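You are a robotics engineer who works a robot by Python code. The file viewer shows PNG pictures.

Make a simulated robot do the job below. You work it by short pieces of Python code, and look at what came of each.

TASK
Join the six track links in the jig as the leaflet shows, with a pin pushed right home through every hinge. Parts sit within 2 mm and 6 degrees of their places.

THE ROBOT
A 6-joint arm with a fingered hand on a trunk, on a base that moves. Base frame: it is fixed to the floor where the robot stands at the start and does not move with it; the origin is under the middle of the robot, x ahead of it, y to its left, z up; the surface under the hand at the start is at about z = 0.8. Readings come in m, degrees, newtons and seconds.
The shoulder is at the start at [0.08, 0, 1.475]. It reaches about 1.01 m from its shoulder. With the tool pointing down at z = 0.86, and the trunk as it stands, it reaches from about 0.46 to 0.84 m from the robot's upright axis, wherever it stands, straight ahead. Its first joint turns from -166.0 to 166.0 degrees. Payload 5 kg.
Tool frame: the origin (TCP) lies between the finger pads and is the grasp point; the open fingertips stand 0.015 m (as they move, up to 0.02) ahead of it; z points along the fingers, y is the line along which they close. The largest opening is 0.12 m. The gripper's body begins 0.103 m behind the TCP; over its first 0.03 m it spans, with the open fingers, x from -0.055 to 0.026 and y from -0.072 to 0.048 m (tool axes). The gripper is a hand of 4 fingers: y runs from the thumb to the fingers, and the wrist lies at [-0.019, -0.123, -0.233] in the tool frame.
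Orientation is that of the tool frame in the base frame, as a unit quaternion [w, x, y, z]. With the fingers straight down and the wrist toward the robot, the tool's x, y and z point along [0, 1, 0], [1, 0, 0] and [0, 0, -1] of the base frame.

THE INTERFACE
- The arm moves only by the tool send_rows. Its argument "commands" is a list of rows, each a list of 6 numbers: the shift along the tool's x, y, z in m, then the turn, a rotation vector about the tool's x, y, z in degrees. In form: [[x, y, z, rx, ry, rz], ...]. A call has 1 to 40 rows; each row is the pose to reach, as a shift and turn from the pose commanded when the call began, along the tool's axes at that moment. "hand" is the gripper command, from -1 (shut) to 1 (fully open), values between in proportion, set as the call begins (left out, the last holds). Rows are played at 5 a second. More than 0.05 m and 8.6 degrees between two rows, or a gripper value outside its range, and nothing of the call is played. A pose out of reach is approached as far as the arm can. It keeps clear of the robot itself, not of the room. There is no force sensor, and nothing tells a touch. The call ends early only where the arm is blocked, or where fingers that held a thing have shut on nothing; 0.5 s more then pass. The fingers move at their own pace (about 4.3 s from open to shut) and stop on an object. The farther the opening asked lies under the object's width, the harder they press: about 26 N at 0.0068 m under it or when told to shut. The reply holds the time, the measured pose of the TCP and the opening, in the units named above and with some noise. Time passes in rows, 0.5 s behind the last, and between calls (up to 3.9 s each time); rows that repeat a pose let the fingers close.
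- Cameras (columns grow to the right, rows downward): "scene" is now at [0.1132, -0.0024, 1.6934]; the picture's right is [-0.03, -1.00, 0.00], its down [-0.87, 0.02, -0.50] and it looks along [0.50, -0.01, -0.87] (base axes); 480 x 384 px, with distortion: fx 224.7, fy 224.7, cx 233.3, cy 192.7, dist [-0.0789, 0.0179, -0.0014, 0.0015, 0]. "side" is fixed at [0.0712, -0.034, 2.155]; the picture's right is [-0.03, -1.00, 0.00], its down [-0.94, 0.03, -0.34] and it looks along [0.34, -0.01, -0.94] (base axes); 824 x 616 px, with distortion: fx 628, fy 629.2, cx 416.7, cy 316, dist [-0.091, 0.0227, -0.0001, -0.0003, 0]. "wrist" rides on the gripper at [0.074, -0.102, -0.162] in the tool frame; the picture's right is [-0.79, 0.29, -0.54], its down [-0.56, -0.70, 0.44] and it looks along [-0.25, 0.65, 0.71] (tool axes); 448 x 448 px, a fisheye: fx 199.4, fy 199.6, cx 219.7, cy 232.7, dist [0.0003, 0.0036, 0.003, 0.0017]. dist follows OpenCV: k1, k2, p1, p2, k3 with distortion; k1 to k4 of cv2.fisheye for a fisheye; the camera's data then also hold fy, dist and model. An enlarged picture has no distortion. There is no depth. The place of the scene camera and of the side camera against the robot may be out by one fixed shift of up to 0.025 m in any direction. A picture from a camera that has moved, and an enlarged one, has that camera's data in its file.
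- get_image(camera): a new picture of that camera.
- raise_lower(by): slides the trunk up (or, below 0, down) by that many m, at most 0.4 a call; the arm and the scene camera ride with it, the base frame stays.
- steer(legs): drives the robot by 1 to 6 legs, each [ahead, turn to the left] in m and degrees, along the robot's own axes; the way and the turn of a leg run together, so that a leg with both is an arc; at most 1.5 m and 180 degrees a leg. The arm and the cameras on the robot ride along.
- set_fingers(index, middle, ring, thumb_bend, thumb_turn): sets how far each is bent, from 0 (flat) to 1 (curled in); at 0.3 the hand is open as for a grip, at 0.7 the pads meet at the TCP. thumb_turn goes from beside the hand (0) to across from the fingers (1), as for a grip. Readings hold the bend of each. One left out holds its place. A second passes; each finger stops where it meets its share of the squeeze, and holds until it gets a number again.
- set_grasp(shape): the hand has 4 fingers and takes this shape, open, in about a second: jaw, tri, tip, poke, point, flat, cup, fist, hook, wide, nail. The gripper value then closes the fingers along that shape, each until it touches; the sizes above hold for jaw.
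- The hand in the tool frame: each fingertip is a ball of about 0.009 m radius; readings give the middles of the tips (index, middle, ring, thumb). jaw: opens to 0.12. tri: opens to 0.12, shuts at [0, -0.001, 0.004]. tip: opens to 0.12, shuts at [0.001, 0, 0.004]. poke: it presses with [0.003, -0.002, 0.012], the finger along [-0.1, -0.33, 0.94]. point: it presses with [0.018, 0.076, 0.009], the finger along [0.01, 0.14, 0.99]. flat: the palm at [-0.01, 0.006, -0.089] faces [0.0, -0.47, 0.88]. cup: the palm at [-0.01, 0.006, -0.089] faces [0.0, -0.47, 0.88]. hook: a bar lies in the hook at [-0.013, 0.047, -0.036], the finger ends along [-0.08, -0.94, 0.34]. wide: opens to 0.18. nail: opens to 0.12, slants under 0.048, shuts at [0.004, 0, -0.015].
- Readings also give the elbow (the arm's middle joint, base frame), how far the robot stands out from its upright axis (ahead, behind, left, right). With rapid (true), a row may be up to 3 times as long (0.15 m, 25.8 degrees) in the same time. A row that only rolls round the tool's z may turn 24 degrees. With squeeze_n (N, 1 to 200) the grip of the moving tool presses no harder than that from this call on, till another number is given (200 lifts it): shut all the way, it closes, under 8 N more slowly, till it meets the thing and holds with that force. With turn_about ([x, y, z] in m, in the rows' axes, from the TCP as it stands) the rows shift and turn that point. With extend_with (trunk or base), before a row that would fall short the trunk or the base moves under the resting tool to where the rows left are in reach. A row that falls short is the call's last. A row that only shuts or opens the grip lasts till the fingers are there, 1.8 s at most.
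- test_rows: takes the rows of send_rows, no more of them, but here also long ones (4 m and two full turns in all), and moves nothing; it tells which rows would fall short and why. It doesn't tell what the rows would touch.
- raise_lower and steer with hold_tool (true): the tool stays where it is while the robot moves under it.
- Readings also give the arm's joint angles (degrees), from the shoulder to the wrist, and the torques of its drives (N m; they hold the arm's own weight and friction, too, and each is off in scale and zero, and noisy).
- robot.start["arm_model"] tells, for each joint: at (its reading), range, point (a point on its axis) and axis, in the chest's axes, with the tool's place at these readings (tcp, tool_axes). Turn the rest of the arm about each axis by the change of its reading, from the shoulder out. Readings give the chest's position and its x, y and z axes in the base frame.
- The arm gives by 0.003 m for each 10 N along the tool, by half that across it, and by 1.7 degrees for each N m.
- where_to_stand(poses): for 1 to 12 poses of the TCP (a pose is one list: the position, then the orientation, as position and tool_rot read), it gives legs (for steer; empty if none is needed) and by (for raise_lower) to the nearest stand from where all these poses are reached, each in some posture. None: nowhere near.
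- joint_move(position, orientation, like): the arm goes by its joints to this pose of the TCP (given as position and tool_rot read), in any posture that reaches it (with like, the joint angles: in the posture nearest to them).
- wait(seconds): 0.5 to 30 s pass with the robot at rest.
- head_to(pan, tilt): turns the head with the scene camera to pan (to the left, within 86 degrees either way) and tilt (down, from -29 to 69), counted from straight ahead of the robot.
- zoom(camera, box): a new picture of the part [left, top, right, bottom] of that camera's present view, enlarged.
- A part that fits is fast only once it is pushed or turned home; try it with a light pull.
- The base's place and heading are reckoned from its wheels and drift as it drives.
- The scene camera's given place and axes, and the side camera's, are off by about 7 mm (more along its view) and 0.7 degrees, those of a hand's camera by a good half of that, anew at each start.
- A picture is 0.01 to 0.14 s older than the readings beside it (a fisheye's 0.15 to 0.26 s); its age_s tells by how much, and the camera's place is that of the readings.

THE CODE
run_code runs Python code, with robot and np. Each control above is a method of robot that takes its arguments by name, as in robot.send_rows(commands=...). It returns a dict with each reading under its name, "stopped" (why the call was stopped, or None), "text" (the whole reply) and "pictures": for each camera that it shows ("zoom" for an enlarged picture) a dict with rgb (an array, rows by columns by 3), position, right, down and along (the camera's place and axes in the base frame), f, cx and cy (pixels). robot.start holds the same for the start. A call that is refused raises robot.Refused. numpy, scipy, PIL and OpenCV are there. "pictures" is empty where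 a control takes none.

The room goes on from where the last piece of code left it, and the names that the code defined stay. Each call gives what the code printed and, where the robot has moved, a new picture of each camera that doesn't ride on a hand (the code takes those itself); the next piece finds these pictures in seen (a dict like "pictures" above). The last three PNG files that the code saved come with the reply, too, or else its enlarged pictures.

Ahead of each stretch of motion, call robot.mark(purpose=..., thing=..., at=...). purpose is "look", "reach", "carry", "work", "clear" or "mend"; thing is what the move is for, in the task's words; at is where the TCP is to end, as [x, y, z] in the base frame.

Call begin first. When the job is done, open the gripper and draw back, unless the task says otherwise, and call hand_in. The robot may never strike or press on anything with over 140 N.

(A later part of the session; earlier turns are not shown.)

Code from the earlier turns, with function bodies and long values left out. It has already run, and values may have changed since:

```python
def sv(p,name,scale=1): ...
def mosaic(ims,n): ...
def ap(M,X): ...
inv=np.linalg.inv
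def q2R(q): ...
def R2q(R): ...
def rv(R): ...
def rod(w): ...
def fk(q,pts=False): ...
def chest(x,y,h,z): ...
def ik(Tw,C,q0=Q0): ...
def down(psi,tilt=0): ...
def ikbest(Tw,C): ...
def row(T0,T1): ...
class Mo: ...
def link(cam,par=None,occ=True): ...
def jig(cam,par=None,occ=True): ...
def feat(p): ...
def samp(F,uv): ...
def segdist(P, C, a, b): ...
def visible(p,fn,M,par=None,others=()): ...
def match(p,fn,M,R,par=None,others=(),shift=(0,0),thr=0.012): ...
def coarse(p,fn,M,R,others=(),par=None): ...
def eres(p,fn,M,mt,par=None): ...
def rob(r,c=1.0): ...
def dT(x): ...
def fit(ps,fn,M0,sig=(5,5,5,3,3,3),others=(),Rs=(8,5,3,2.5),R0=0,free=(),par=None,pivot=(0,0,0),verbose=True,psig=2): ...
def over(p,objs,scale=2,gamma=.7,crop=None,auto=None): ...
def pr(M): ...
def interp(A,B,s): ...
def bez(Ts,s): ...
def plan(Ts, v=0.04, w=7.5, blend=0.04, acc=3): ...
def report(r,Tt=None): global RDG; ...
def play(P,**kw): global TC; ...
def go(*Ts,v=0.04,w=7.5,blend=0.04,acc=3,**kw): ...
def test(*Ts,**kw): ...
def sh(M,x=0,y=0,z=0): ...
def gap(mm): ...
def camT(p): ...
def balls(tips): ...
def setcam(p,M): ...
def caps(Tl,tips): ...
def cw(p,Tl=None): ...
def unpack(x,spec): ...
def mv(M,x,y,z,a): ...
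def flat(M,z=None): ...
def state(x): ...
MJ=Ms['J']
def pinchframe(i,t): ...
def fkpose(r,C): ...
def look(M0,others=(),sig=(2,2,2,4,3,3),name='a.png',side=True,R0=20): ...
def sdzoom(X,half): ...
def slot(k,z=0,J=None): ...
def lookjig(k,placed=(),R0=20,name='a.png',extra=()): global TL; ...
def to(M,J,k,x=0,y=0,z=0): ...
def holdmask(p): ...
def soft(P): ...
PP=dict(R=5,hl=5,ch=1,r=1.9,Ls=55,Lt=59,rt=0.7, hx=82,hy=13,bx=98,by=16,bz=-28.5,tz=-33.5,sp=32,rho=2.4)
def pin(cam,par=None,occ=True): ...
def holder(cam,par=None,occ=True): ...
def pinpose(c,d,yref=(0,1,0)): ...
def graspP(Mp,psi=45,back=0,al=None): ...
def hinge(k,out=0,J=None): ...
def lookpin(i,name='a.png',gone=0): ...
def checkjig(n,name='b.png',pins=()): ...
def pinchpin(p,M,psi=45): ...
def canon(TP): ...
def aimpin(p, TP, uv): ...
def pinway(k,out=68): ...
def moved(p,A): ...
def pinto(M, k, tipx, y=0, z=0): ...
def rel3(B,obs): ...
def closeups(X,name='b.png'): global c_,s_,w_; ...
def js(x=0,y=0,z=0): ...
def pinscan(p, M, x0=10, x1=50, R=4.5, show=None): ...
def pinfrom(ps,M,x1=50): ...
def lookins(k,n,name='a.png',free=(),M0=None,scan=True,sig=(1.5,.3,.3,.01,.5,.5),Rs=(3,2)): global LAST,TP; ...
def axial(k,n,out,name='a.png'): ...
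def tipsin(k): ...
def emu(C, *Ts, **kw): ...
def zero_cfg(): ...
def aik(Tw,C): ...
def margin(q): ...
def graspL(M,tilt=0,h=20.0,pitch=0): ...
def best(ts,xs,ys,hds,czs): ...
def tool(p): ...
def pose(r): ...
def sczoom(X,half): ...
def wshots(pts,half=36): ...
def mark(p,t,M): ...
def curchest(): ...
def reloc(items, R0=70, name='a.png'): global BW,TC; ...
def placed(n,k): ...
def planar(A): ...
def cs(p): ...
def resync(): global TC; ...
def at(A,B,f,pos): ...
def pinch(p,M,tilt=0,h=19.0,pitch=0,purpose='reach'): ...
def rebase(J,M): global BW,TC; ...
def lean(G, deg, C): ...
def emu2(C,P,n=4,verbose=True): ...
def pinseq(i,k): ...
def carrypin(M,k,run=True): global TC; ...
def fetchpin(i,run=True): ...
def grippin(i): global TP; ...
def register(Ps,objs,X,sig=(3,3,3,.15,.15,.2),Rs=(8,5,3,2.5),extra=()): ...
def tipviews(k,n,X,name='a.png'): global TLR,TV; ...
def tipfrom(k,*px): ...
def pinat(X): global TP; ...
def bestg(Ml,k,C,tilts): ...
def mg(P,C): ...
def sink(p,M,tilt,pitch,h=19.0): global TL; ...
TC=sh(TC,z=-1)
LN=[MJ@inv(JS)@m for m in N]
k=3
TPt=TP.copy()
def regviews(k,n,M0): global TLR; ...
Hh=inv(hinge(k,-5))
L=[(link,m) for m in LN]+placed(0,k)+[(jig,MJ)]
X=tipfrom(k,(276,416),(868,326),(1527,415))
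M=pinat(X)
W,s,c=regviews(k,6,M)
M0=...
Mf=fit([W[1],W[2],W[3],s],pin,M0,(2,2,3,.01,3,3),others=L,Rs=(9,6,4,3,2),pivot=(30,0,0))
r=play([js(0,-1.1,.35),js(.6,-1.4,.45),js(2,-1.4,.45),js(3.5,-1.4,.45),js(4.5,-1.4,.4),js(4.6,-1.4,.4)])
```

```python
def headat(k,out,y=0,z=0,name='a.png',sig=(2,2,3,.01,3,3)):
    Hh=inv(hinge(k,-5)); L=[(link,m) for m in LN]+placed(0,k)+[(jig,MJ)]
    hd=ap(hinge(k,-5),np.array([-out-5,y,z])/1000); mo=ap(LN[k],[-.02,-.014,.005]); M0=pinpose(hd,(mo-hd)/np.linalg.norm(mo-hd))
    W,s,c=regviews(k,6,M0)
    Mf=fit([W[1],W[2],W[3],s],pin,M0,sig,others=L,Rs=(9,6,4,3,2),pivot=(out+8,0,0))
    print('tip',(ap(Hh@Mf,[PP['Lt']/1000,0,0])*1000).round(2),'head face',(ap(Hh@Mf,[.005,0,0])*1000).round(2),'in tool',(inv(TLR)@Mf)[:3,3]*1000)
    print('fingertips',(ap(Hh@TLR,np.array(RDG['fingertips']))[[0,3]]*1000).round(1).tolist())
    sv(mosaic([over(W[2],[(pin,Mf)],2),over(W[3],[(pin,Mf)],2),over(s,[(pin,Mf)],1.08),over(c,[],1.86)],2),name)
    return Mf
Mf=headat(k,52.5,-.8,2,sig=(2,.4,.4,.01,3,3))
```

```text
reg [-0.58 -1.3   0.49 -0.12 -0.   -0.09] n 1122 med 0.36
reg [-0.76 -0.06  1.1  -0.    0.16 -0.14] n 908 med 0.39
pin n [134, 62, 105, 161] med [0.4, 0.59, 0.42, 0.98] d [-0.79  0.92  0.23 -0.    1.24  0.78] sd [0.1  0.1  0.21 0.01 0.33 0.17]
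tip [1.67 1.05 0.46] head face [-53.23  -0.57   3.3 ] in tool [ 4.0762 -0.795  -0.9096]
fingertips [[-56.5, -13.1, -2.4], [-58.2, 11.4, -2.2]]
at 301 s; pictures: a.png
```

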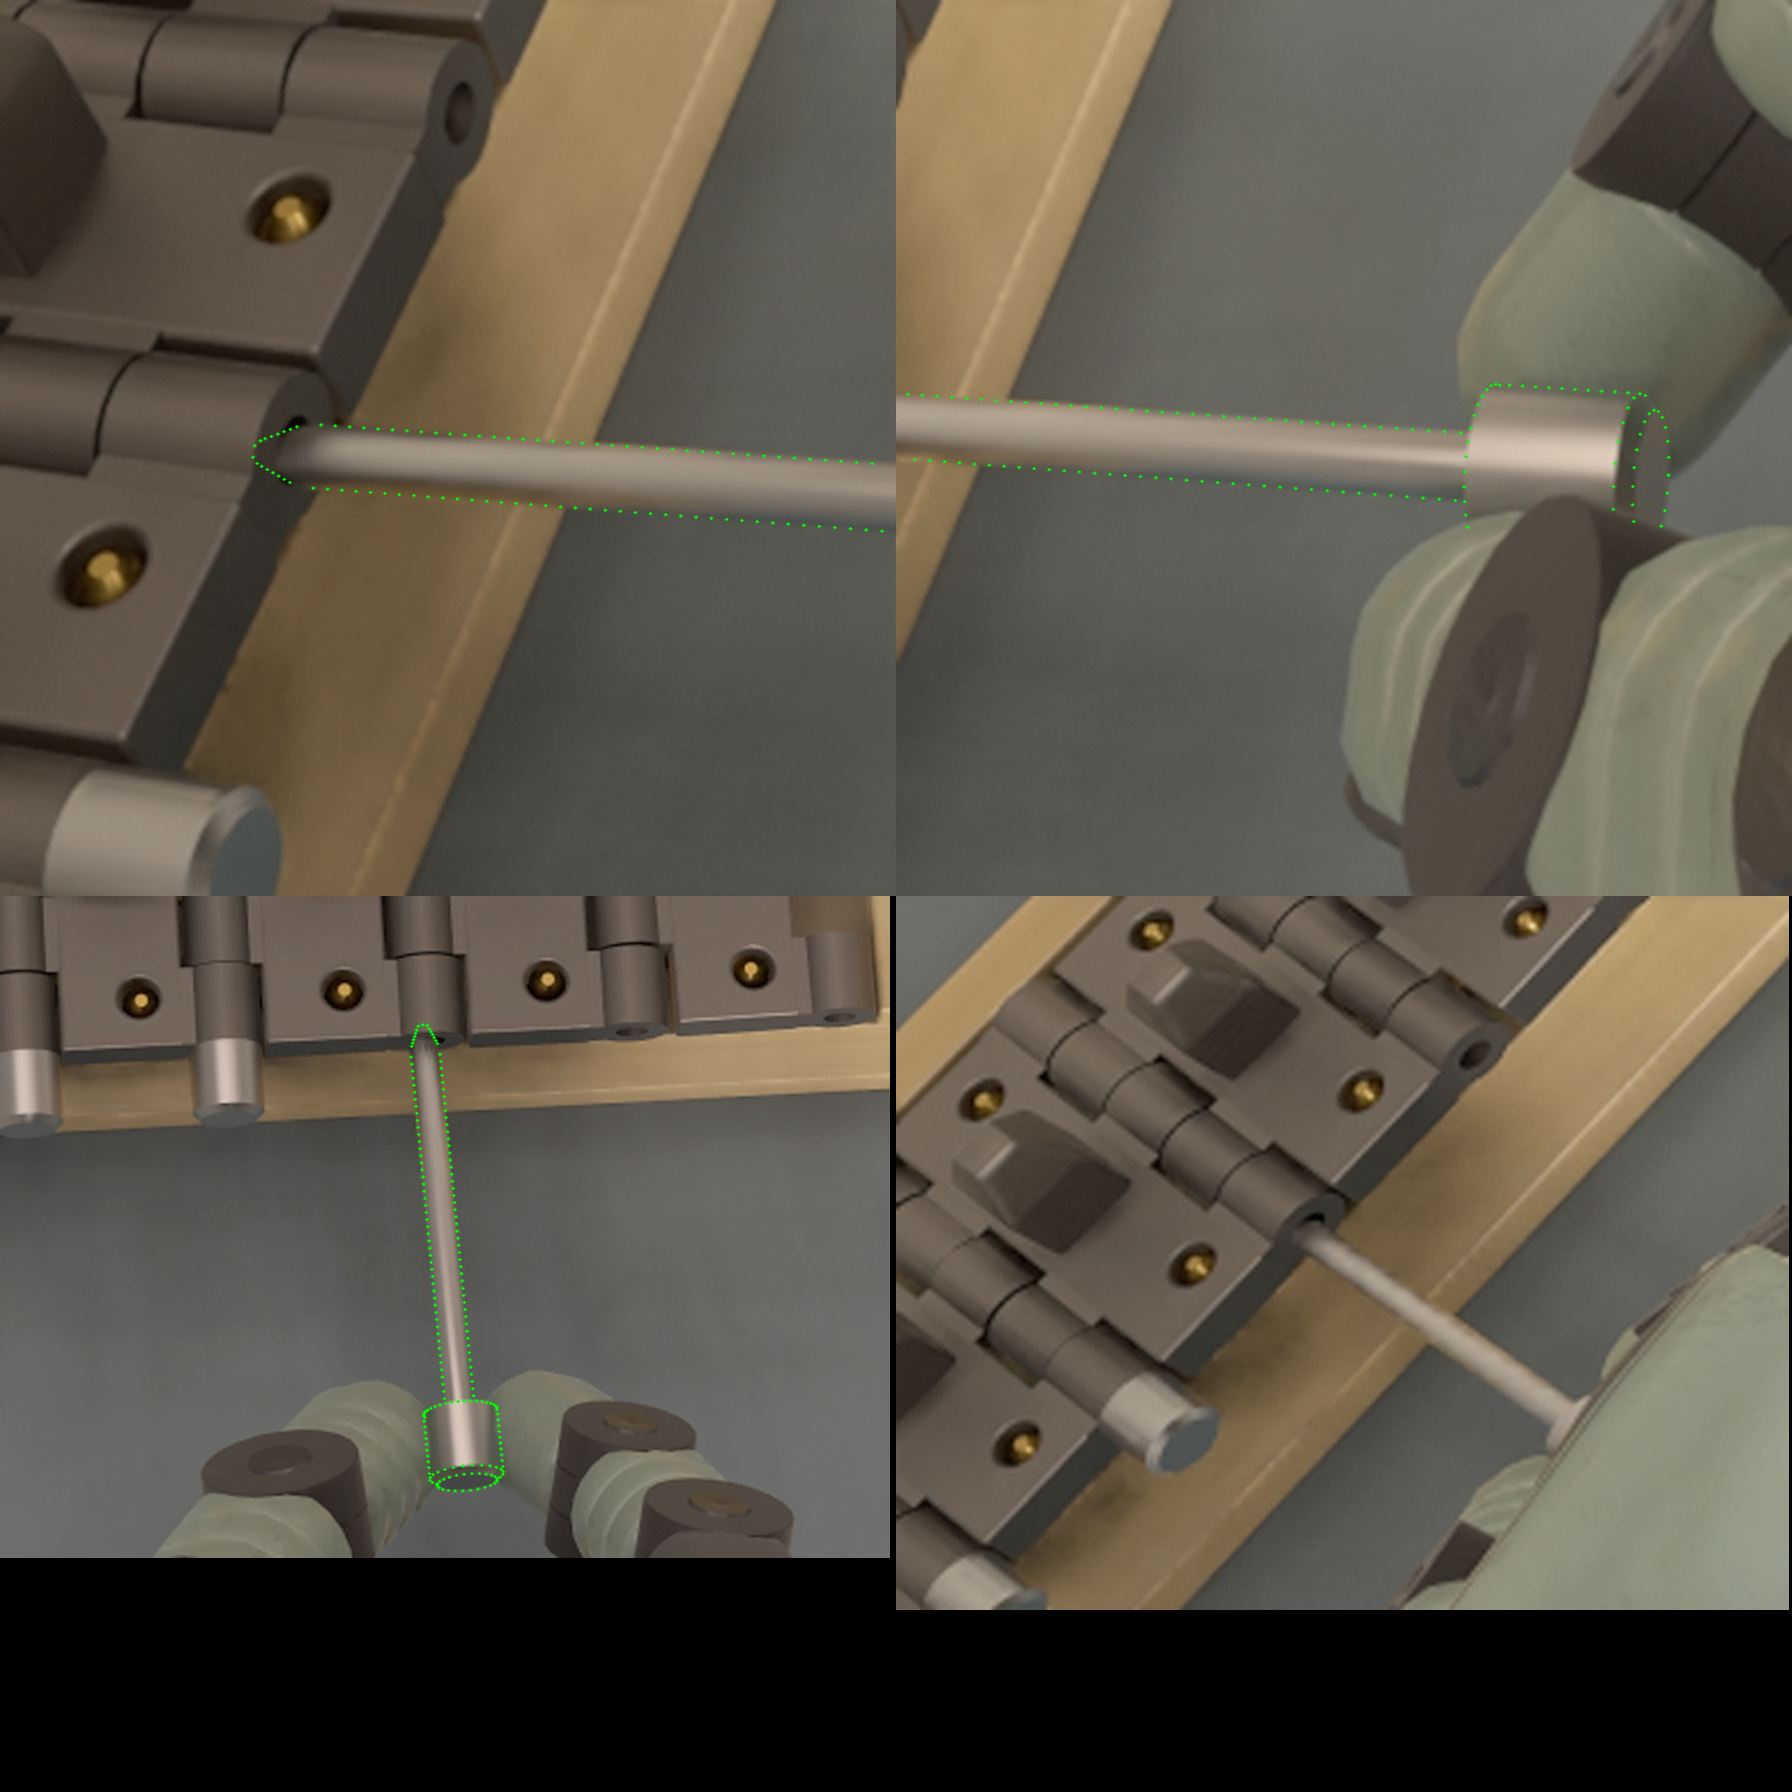

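```python
Hk=hinge(k,-5)
tp=ap(Hk,[.0017,.0011,.0002]); hd=ap(Hk,[-.0532,-.0006,.0024]); d=(tp-hd)/np.linalg.norm(tp-hd); Me=pinpose(tp-.06*d,d)
G0=pinto(Me,k,2.5,.27,0)
Ps=[interp(TC,G0,.6),G0]+[pinto(Me,k,x,.27,0) for x in (4,6,8.5,11,13,13.8,14)]
mark('work','pin',Ps[-1])
r=play(Ps); print(r['fingertips'],r['joint torques'])
Mf=headat(k,41.5,.3,0,sig=(2,.3,.3,.01,2,2))
```

```text
t 302.6 pos [ 0.4037 -0.0874  0.8372] gap 0.0073 q [-79.9, 2.8, 0.0, 98.0, -52.5, -84.9, 132.2]
  err mm [-0.4  0.6  2.4] deg [-0.06  0.14  0.15] chest z 1.3707
[[0.002, 0.0115, 0.005], [-0.0114, -0.0027, -0.0689], [-0.0333, -0.0064, -0.0768], [-0.0004, -0.0128, 0.003]] [-0.49, 13.1, 0.57, 10.46, -1.58, 0.39, 0.01]
reg [-0.55 -1.29  0.49 -0.13  0.01 -0.07] n 1048 med 0.37
reg [-0.64 -0.02  0.92  0.06  0.15 -0.12] n 901 med 0.38
pin n [99, 58, 85, 138] med [0.68, 0.77, 0.73, 0.82] d [ 0.86  0.36 -0.12 -0.   -1.42  0.51] sd [0.1  0.1  0.2  0.01 0.42 0.21]
tip [14.36  0.68  0.19] head face [-40.62   0.25  -1.21] in tool [ 3.0967 -0.2261  0.3823]
fingertips [[-44.2, -11.6, -5.5], [-45.2, 12.8, -5.5]]
at 303 s; pictures: scene, side, a.png
```

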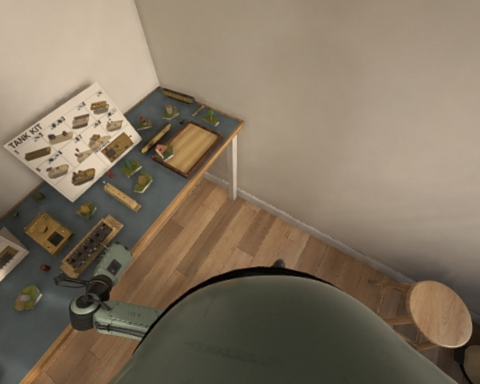

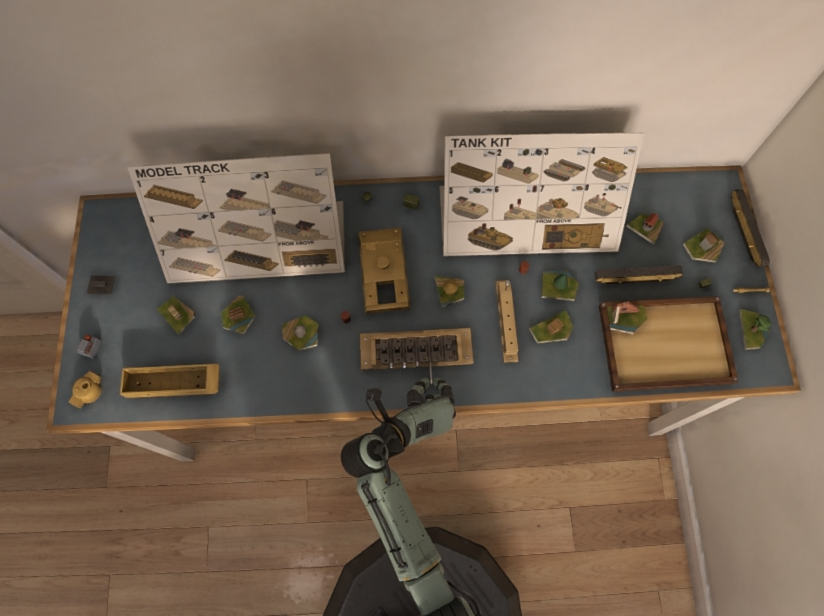

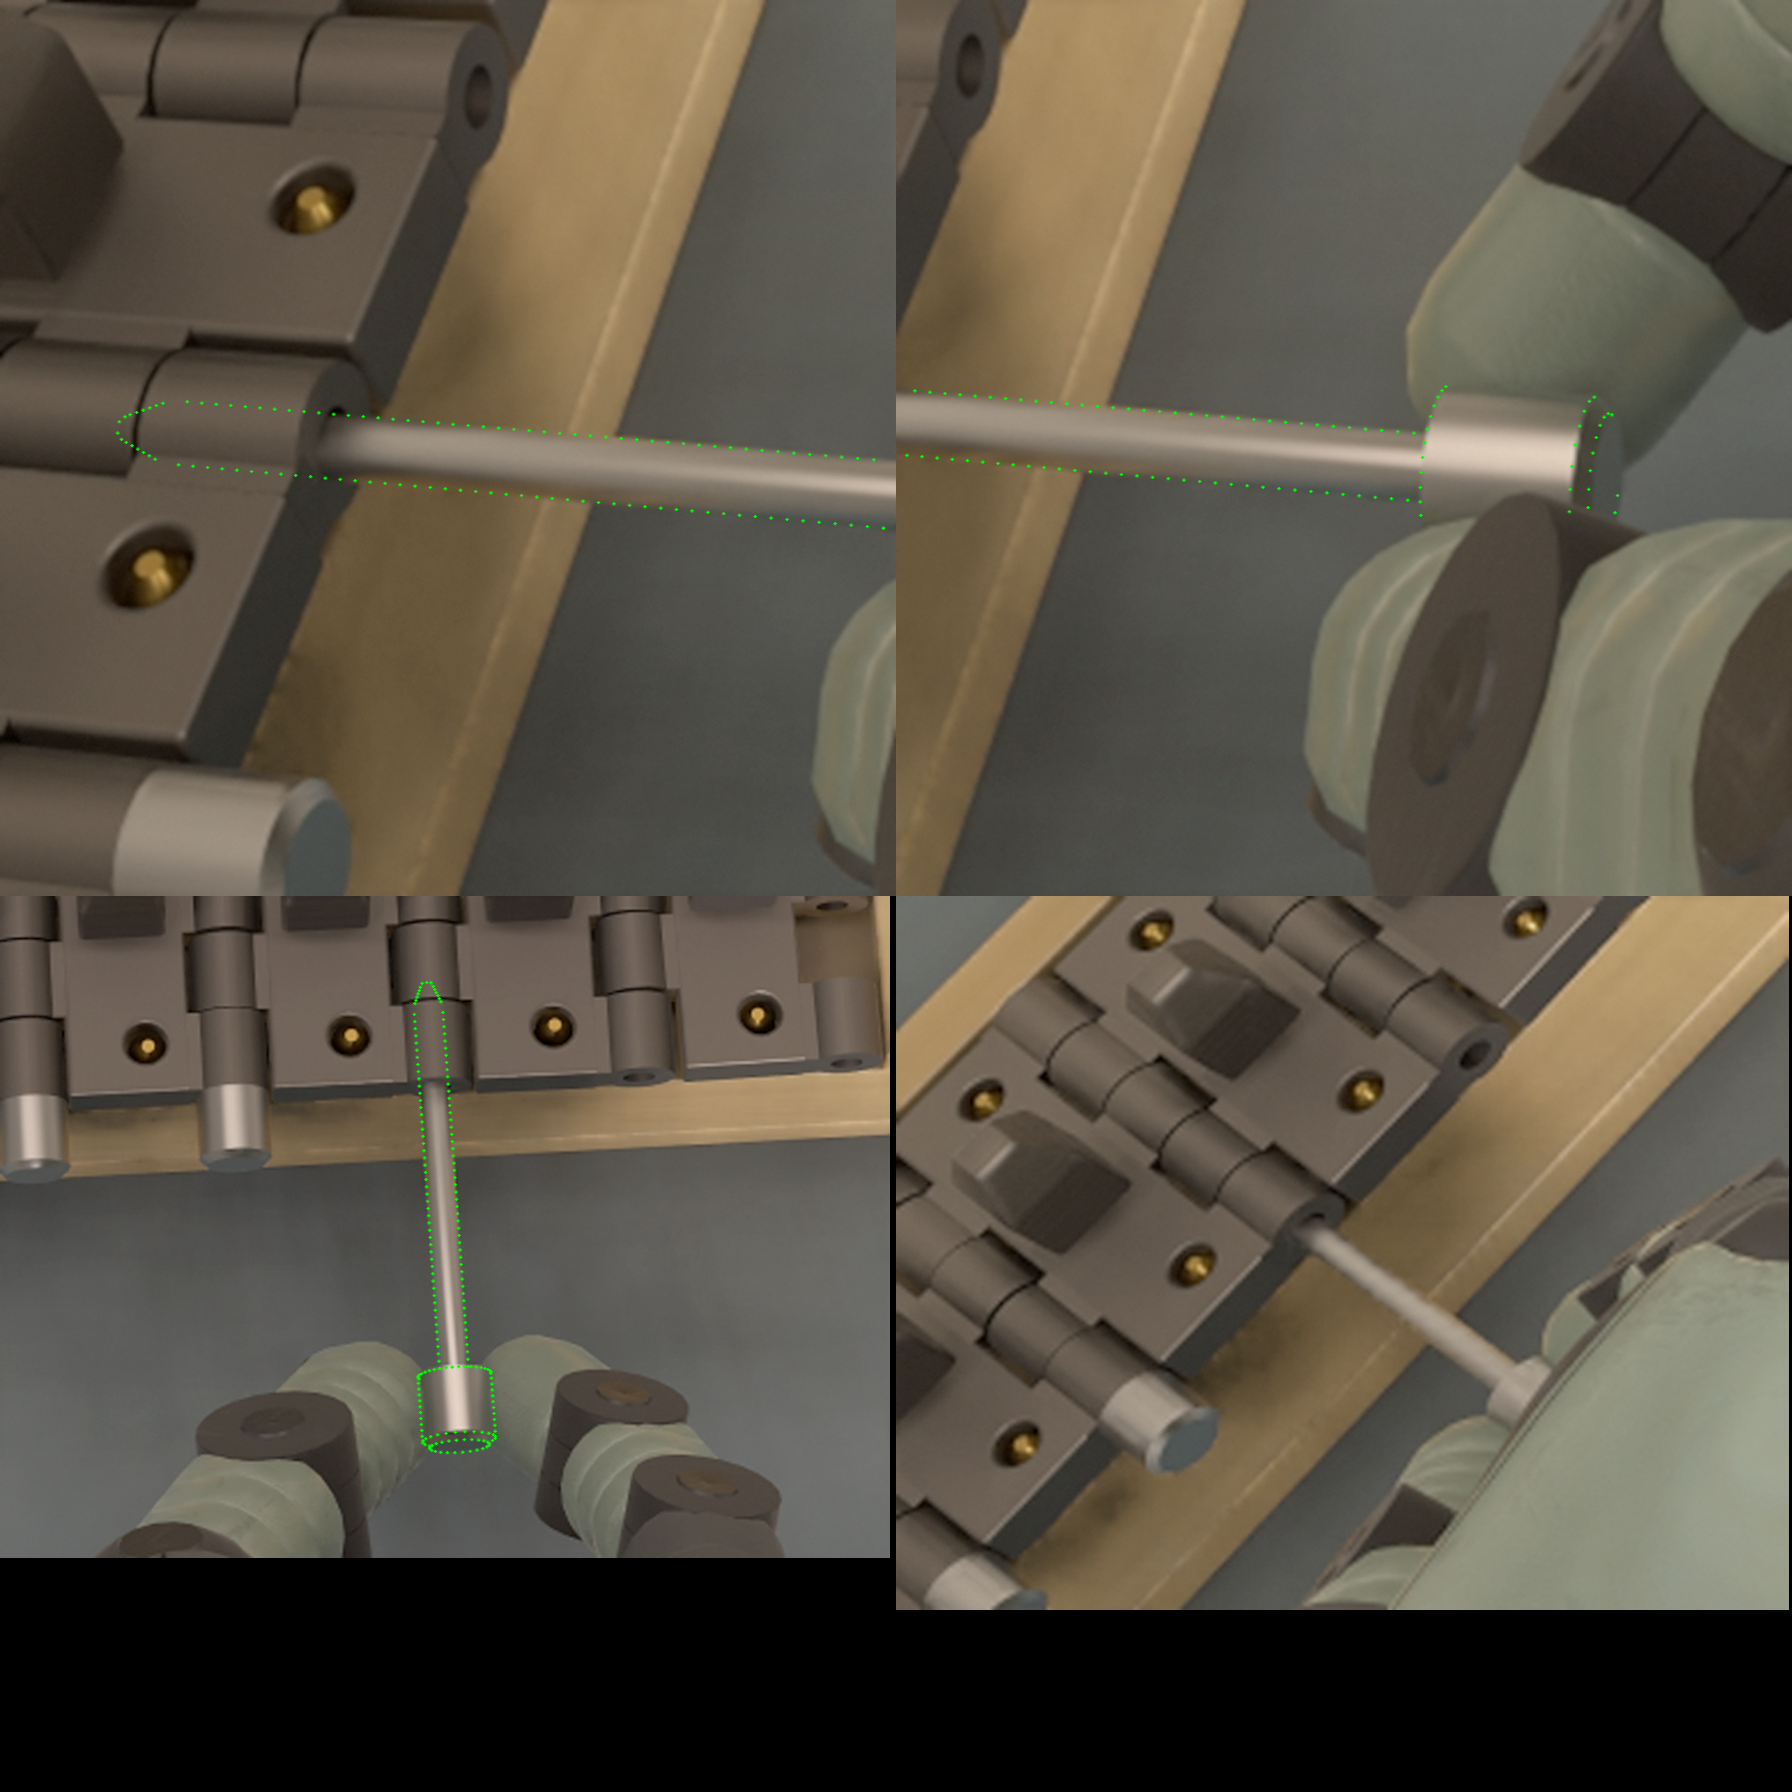

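```python
mark('work','pin',js(26.3,0,.8))
r=play([js(x,0,min(.8,x*.2)) for x in (2,5,8.5,12,15.5,19,22.5,25.2,26.2,26.3)]); print(r['fingertips'],r['joint torques'])
Mf=headat(k,14.3,.3,0,sig=(2,.3,.3,.01,.5,.5))
```

```text
t 304.7 pos [ 0.4312 -0.0879  0.836 ] gap 0.0076 q [-78.4, 6.2, 0.0, 94.1, -52.2, -83.4, 131.7]
  err mm [ 0.8 -0.3  0.4] deg [-0.06  0.14  0.15] chest z 1.3707
[[0.002, 0.0115, 0.005], [-0.0114, -0.0027, -0.0689], [-0.0333, -0.0064, -0.0768], [-0.0001, -0.0119, 0.0026]] [-0.06, 14.41, 1.32, 10.19, -1.52, 0.38, -0.1]
reg [-0.4  -0.66 -0.1  -0.07 -0.5  -0.16] n 828 med 0.6
reg [-0.94 -0.08  1.54 -0.14  0.25 -0.2 ] n 894 med 0.4
pin n [38, 31, 30, 76] med [0.51, 0.47, 0.6, 1.16] d [ 0.32 -0.56  0.44  0.    0.1   0.01] sd [0.1  0.14 0.2  0.01 0.45 0.37]
tip [41.02 -0.4   0.46] head face [-13.98  -0.27   0.47] in tool [ 5.4004  0.7309 -0.9985]
fingertips [[-18.1, -11.0, -6.3], [-19.2, 12.5, -5.8]]
at 305 s; pictures: scene, side, a.png
```

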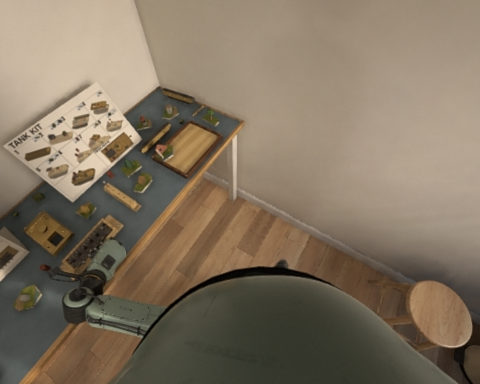

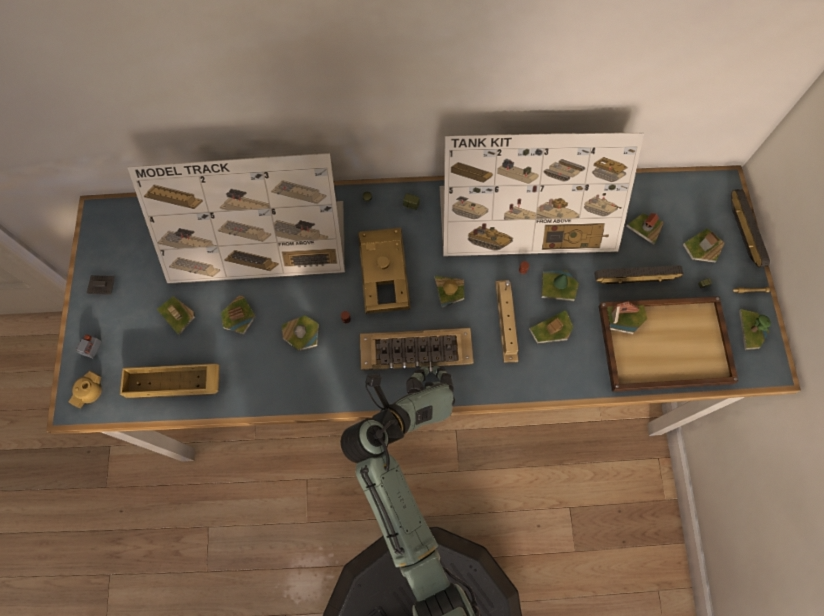

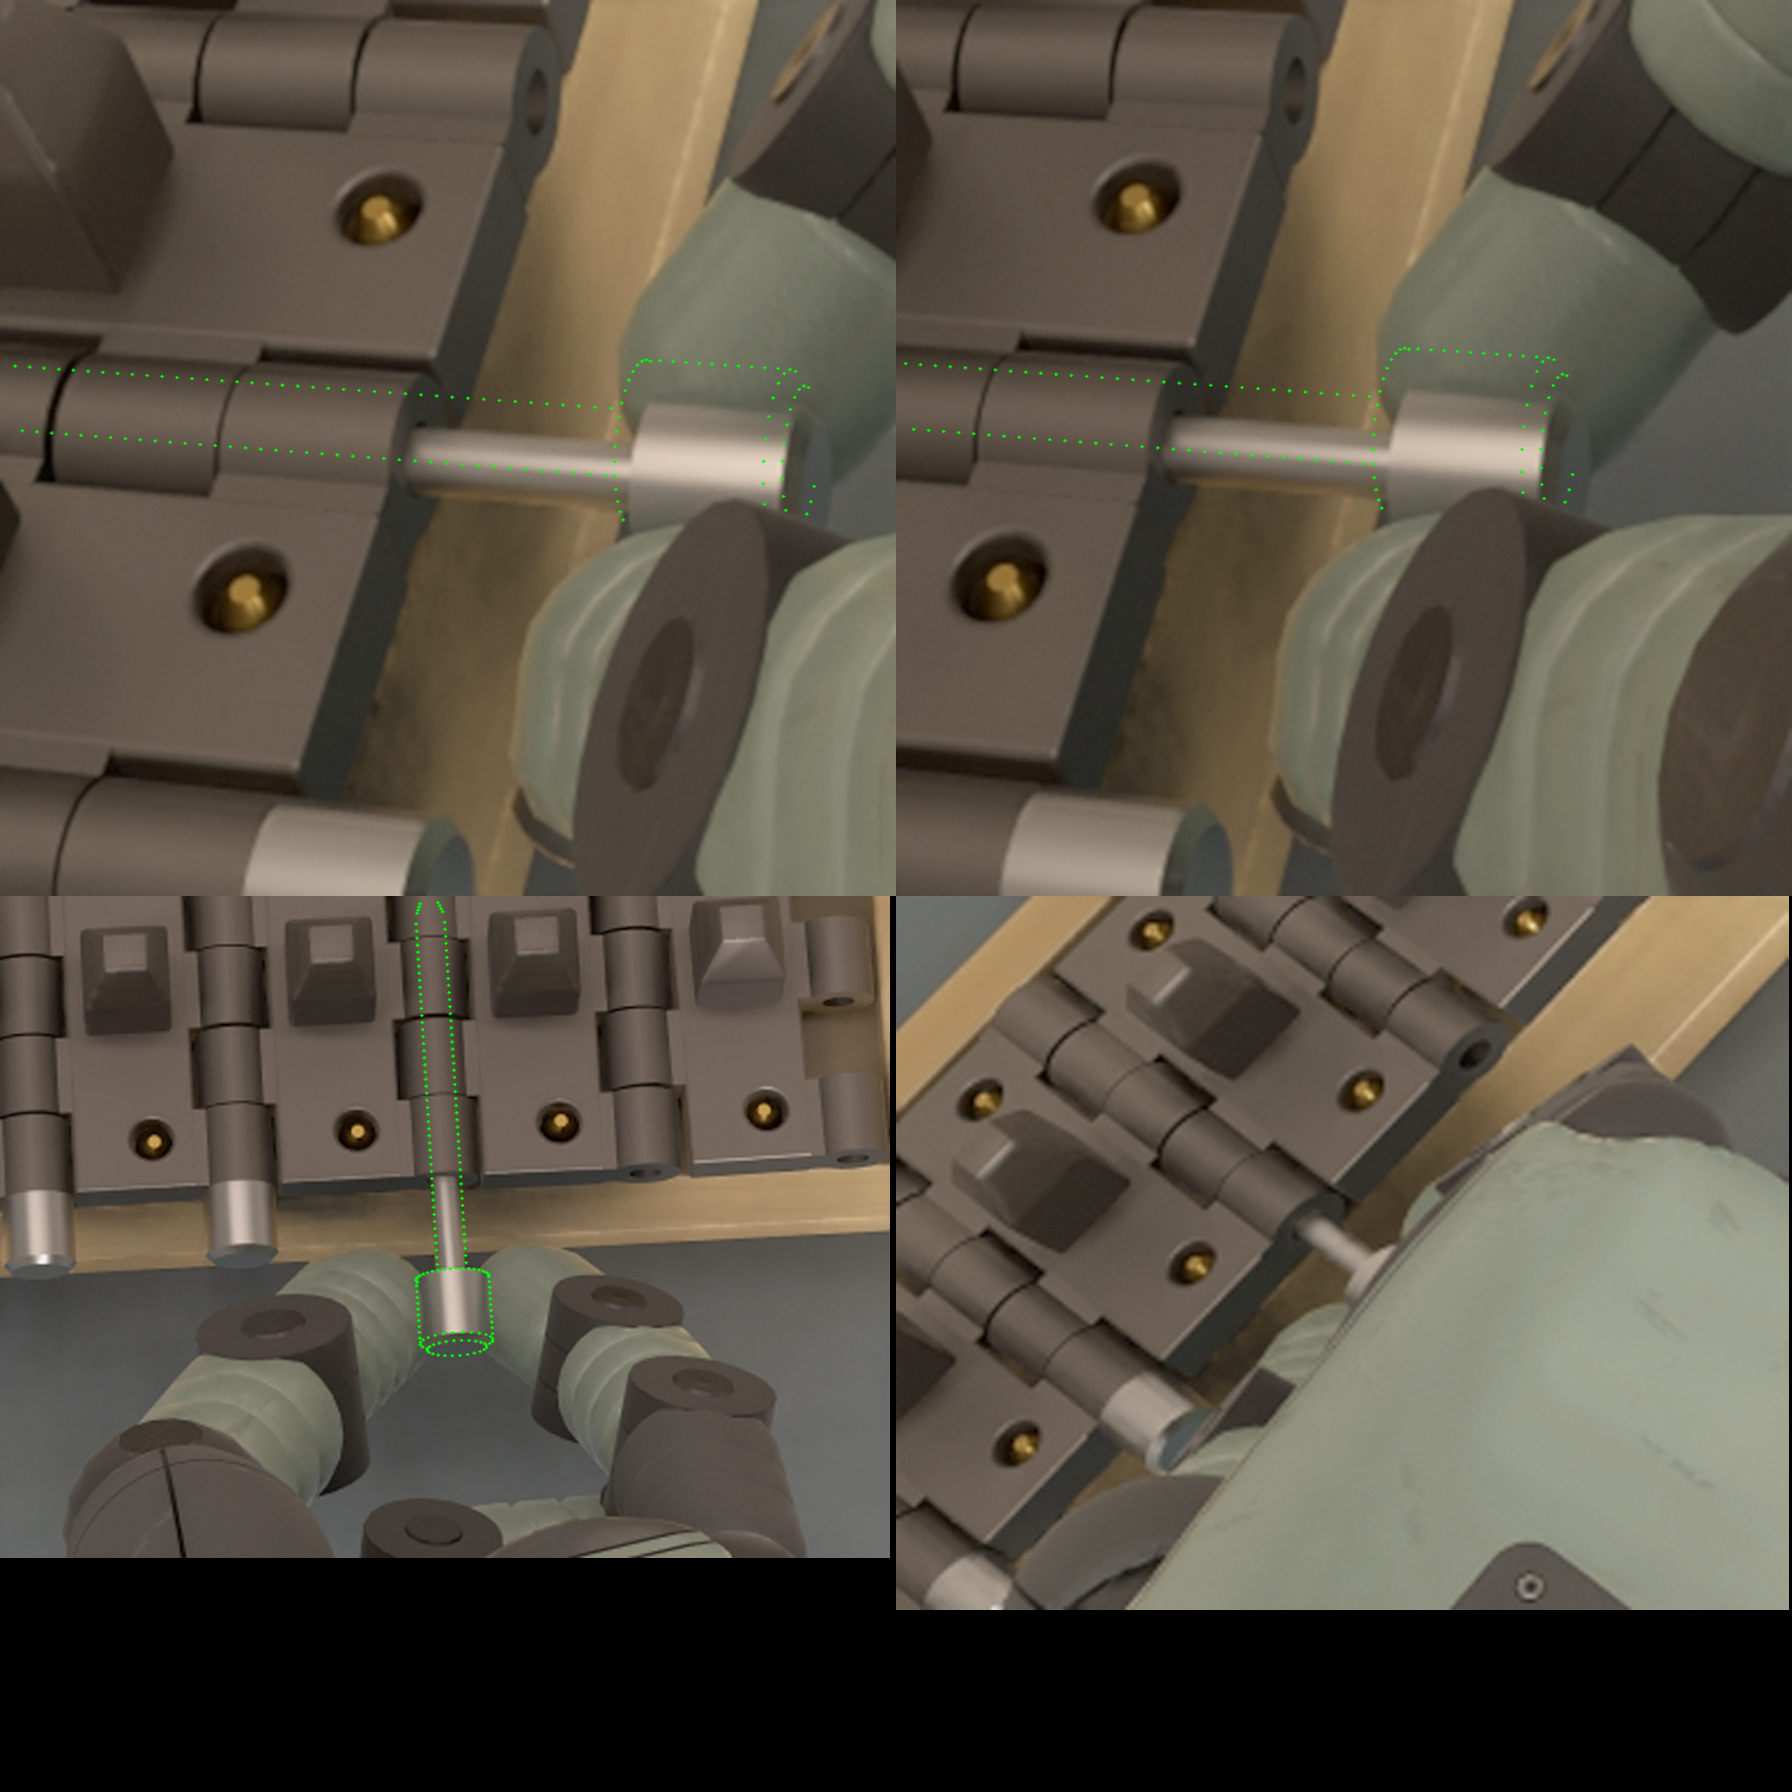

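```python
mark('work','pin',js(-17,0,4.3))
play([TC],hand=gap(17))
go(js(-17,0,4.3),v=.012,acc=1)
r=play([TC],hand=-1); print(r['fingertips'],r['joint torques'])
axial(k,6,14.0); print(tipsin(k))
closeups(ap(hinge(k,-5),[-.018,0,0]))
```

```text
t 306.2 pos [ 0.4312 -0.0879  0.8361] gap 0.0178 q [-78.4, 6.2, 0.0, 94.1, -52.2, -83.4, 131.7]
  err mm [ 0.8 -0.3  0.5] deg [-0.06  0.14  0.15] chest z 1.3707
t 307.0 pos [ 0.4133 -0.0874  0.8412] gap 0.0188 q [-79.4, 4.0, 0.0, 97.5, -52.3, -84.9, 131.2]
  err mm [-0.1  0.4  1.3] deg [-0.1   0.14  0.26] chest z 1.3707
t 308.5 pos [ 0.4136 -0.0874  0.8411] gap 0.0000 q [-79.4, 4.0, 0.0, 97.5, -52.3, -84.9, 131.3]
  err mm [0.2 0.4 1.2] deg [-0.06  0.14  0.15] chest z 1.3707
[[0.0034, 0.0048, 0.0051], [-0.0108, -0.004, -0.0559], [-0.0331, -0.0071, -0.066], [-0.0001, -0.0095, 0.0035]] [-0.52, 13.74, 1.33, 10.36, -1.65, 0.38, -0.14]
jig n [81, 87] med [0.21, 0.26] d [-1.17  0.17  0.36  0.02  0.   -0.05] sd [0.22 1.89 0.32 0.13 0.13 0.11]
pin n [41, 95] med [1.26, 0.31] d [ 0.22  0.2  -0.08  0.    0.01  0.04] sd [0.14 0.1  0.26 0.01 0.3  0.28]
bore [-0.17  0.29  0.71] link p [-0.15  0.11  0.35] rpy [-0.91  0.28 -0.21]
tip [41.22  0.24 -0.1 ] head face [-13.78   0.2   -0.09] | in tool [ 0.58 -0.12  3.92] [ 0.7617 -0.0966  0.6407] | tool-cmd [ 0.71 -0.26  0.51]
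[[-32.3, -4.5, 0.9], [-34.7, 10.1, -0.2]]
at 309 s; pictures: scene, side, a.png, b.png
```

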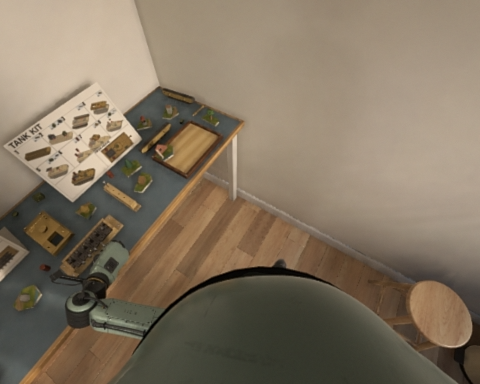

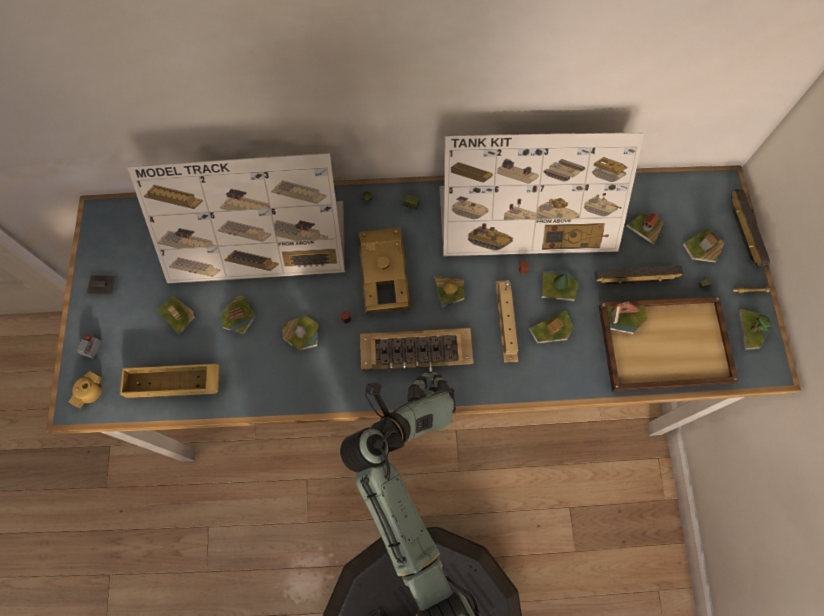

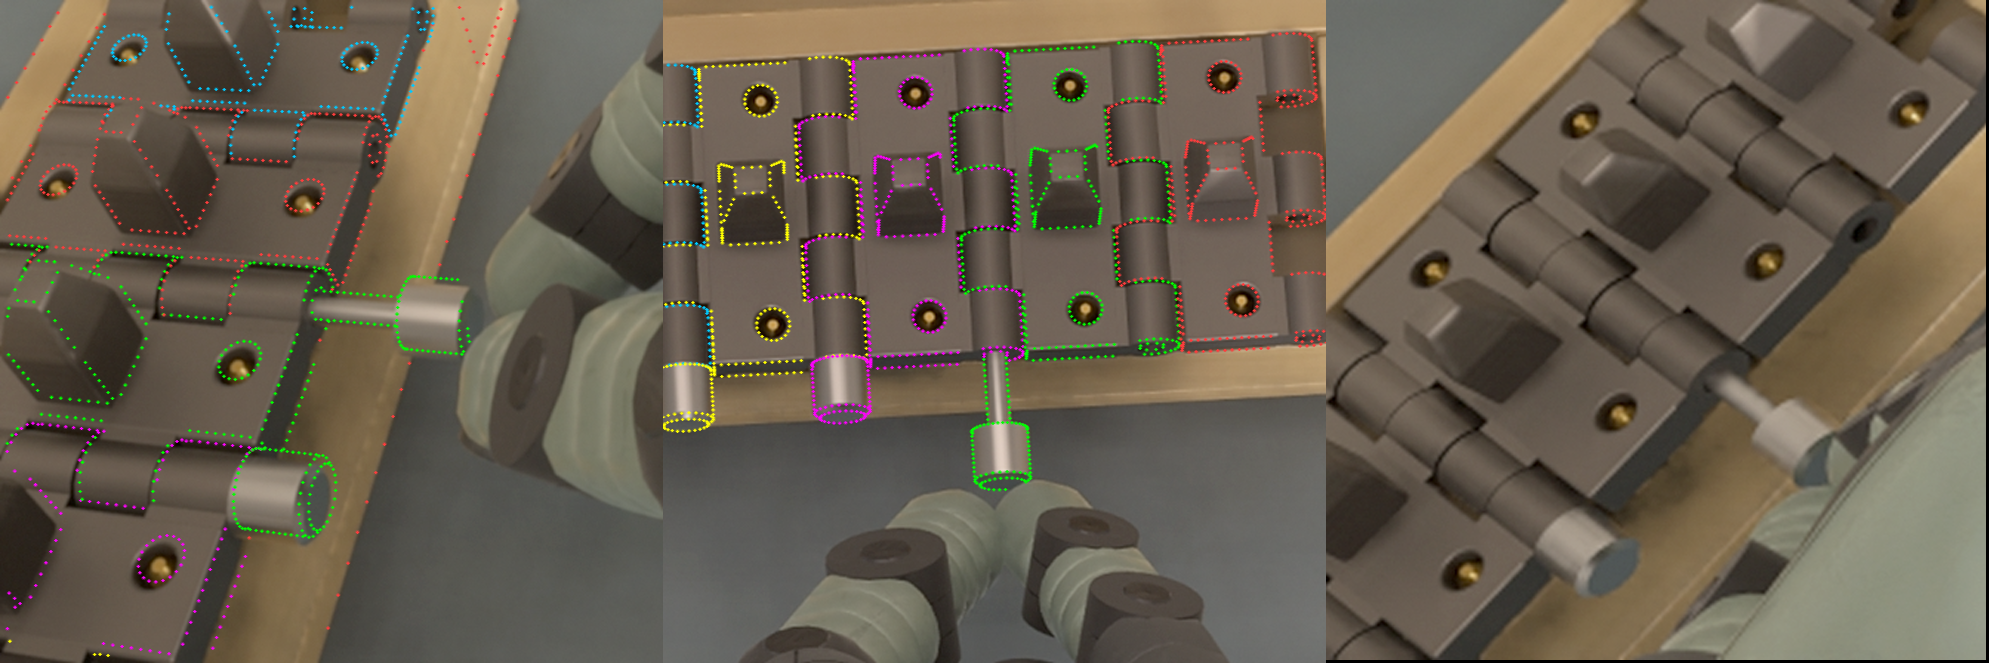

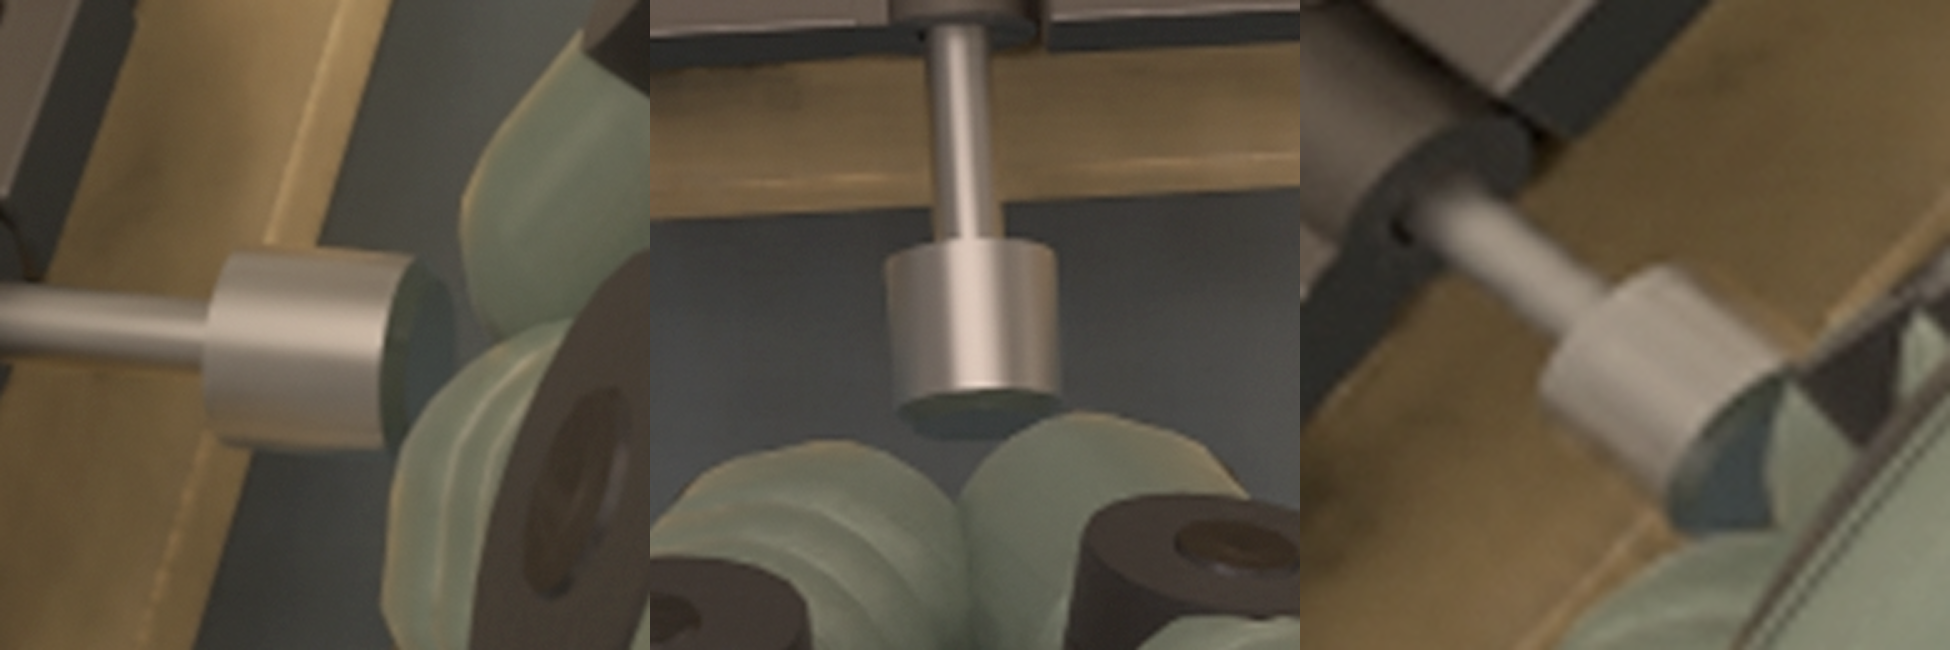

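```python
mark('work','pin',js(22,-.8,-.3))
r=play([js(x,-.8,-.3) for x in (1.5,4.5,8,11.5,14.5,17,19,20.7,21.8,22)]); print(r['fingertips'],r['joint torques'])
axial(k,6,0.5); print(tipsin(k))
closeups(ap(hinge(k,-5),[-.003,0,0]))
```

```text
t 311.0 pos [ 0.4303 -0.0896  0.8407] gap 0.0000 q [-78.2, 6.5, 0.0, 94.3, -52.1, -83.8, 131.1]
  err mm [-5.1 -1.3  1.1] deg [-0.12  0.25  0.  ] chest z 1.3702
[[0.003, 0.0065, 0.0047], [-0.0109, -0.0043, -0.0653], [-0.0333, -0.0071, -0.0747], [-0.001, -0.0078, 0.0036]] [-0.8, 18.63, 1.2, 10.35, -1.47, 2.01, 0.04]
jig n [23, 45] med [0.15, 0.17] d [ 0.29 -0.    0.88  0.02 -0.   -0.05] sd [0.39 2.   0.53 0.14 0.15 0.15]
pin n [23, 52] med [1.45, 0.51] d [ 1.02 -0.09  0.11  0.    0.   -0.02] sd [0.17 0.15 0.28 0.01 0.3  0.3 ]
bore [ 0.5  -0.14 -0.18] link p [ 0.34  0.14 -0.25] rpy [0.09 0.19 0.56]
tip [55.52 -0.11  0.11] head face [ 0.52 -0.09  0.11] | in tool [ 0.58 -0.12  3.92] [ 0.7617 -0.0966  0.6407] | tool-cmd [-3.9  -0.02 -1.1 ]
[[-15.7, -6.6, -1.0], [-18.0, 8.0, -2.8]]
at 311 s; pictures: scene, side, a.png, b.png
```

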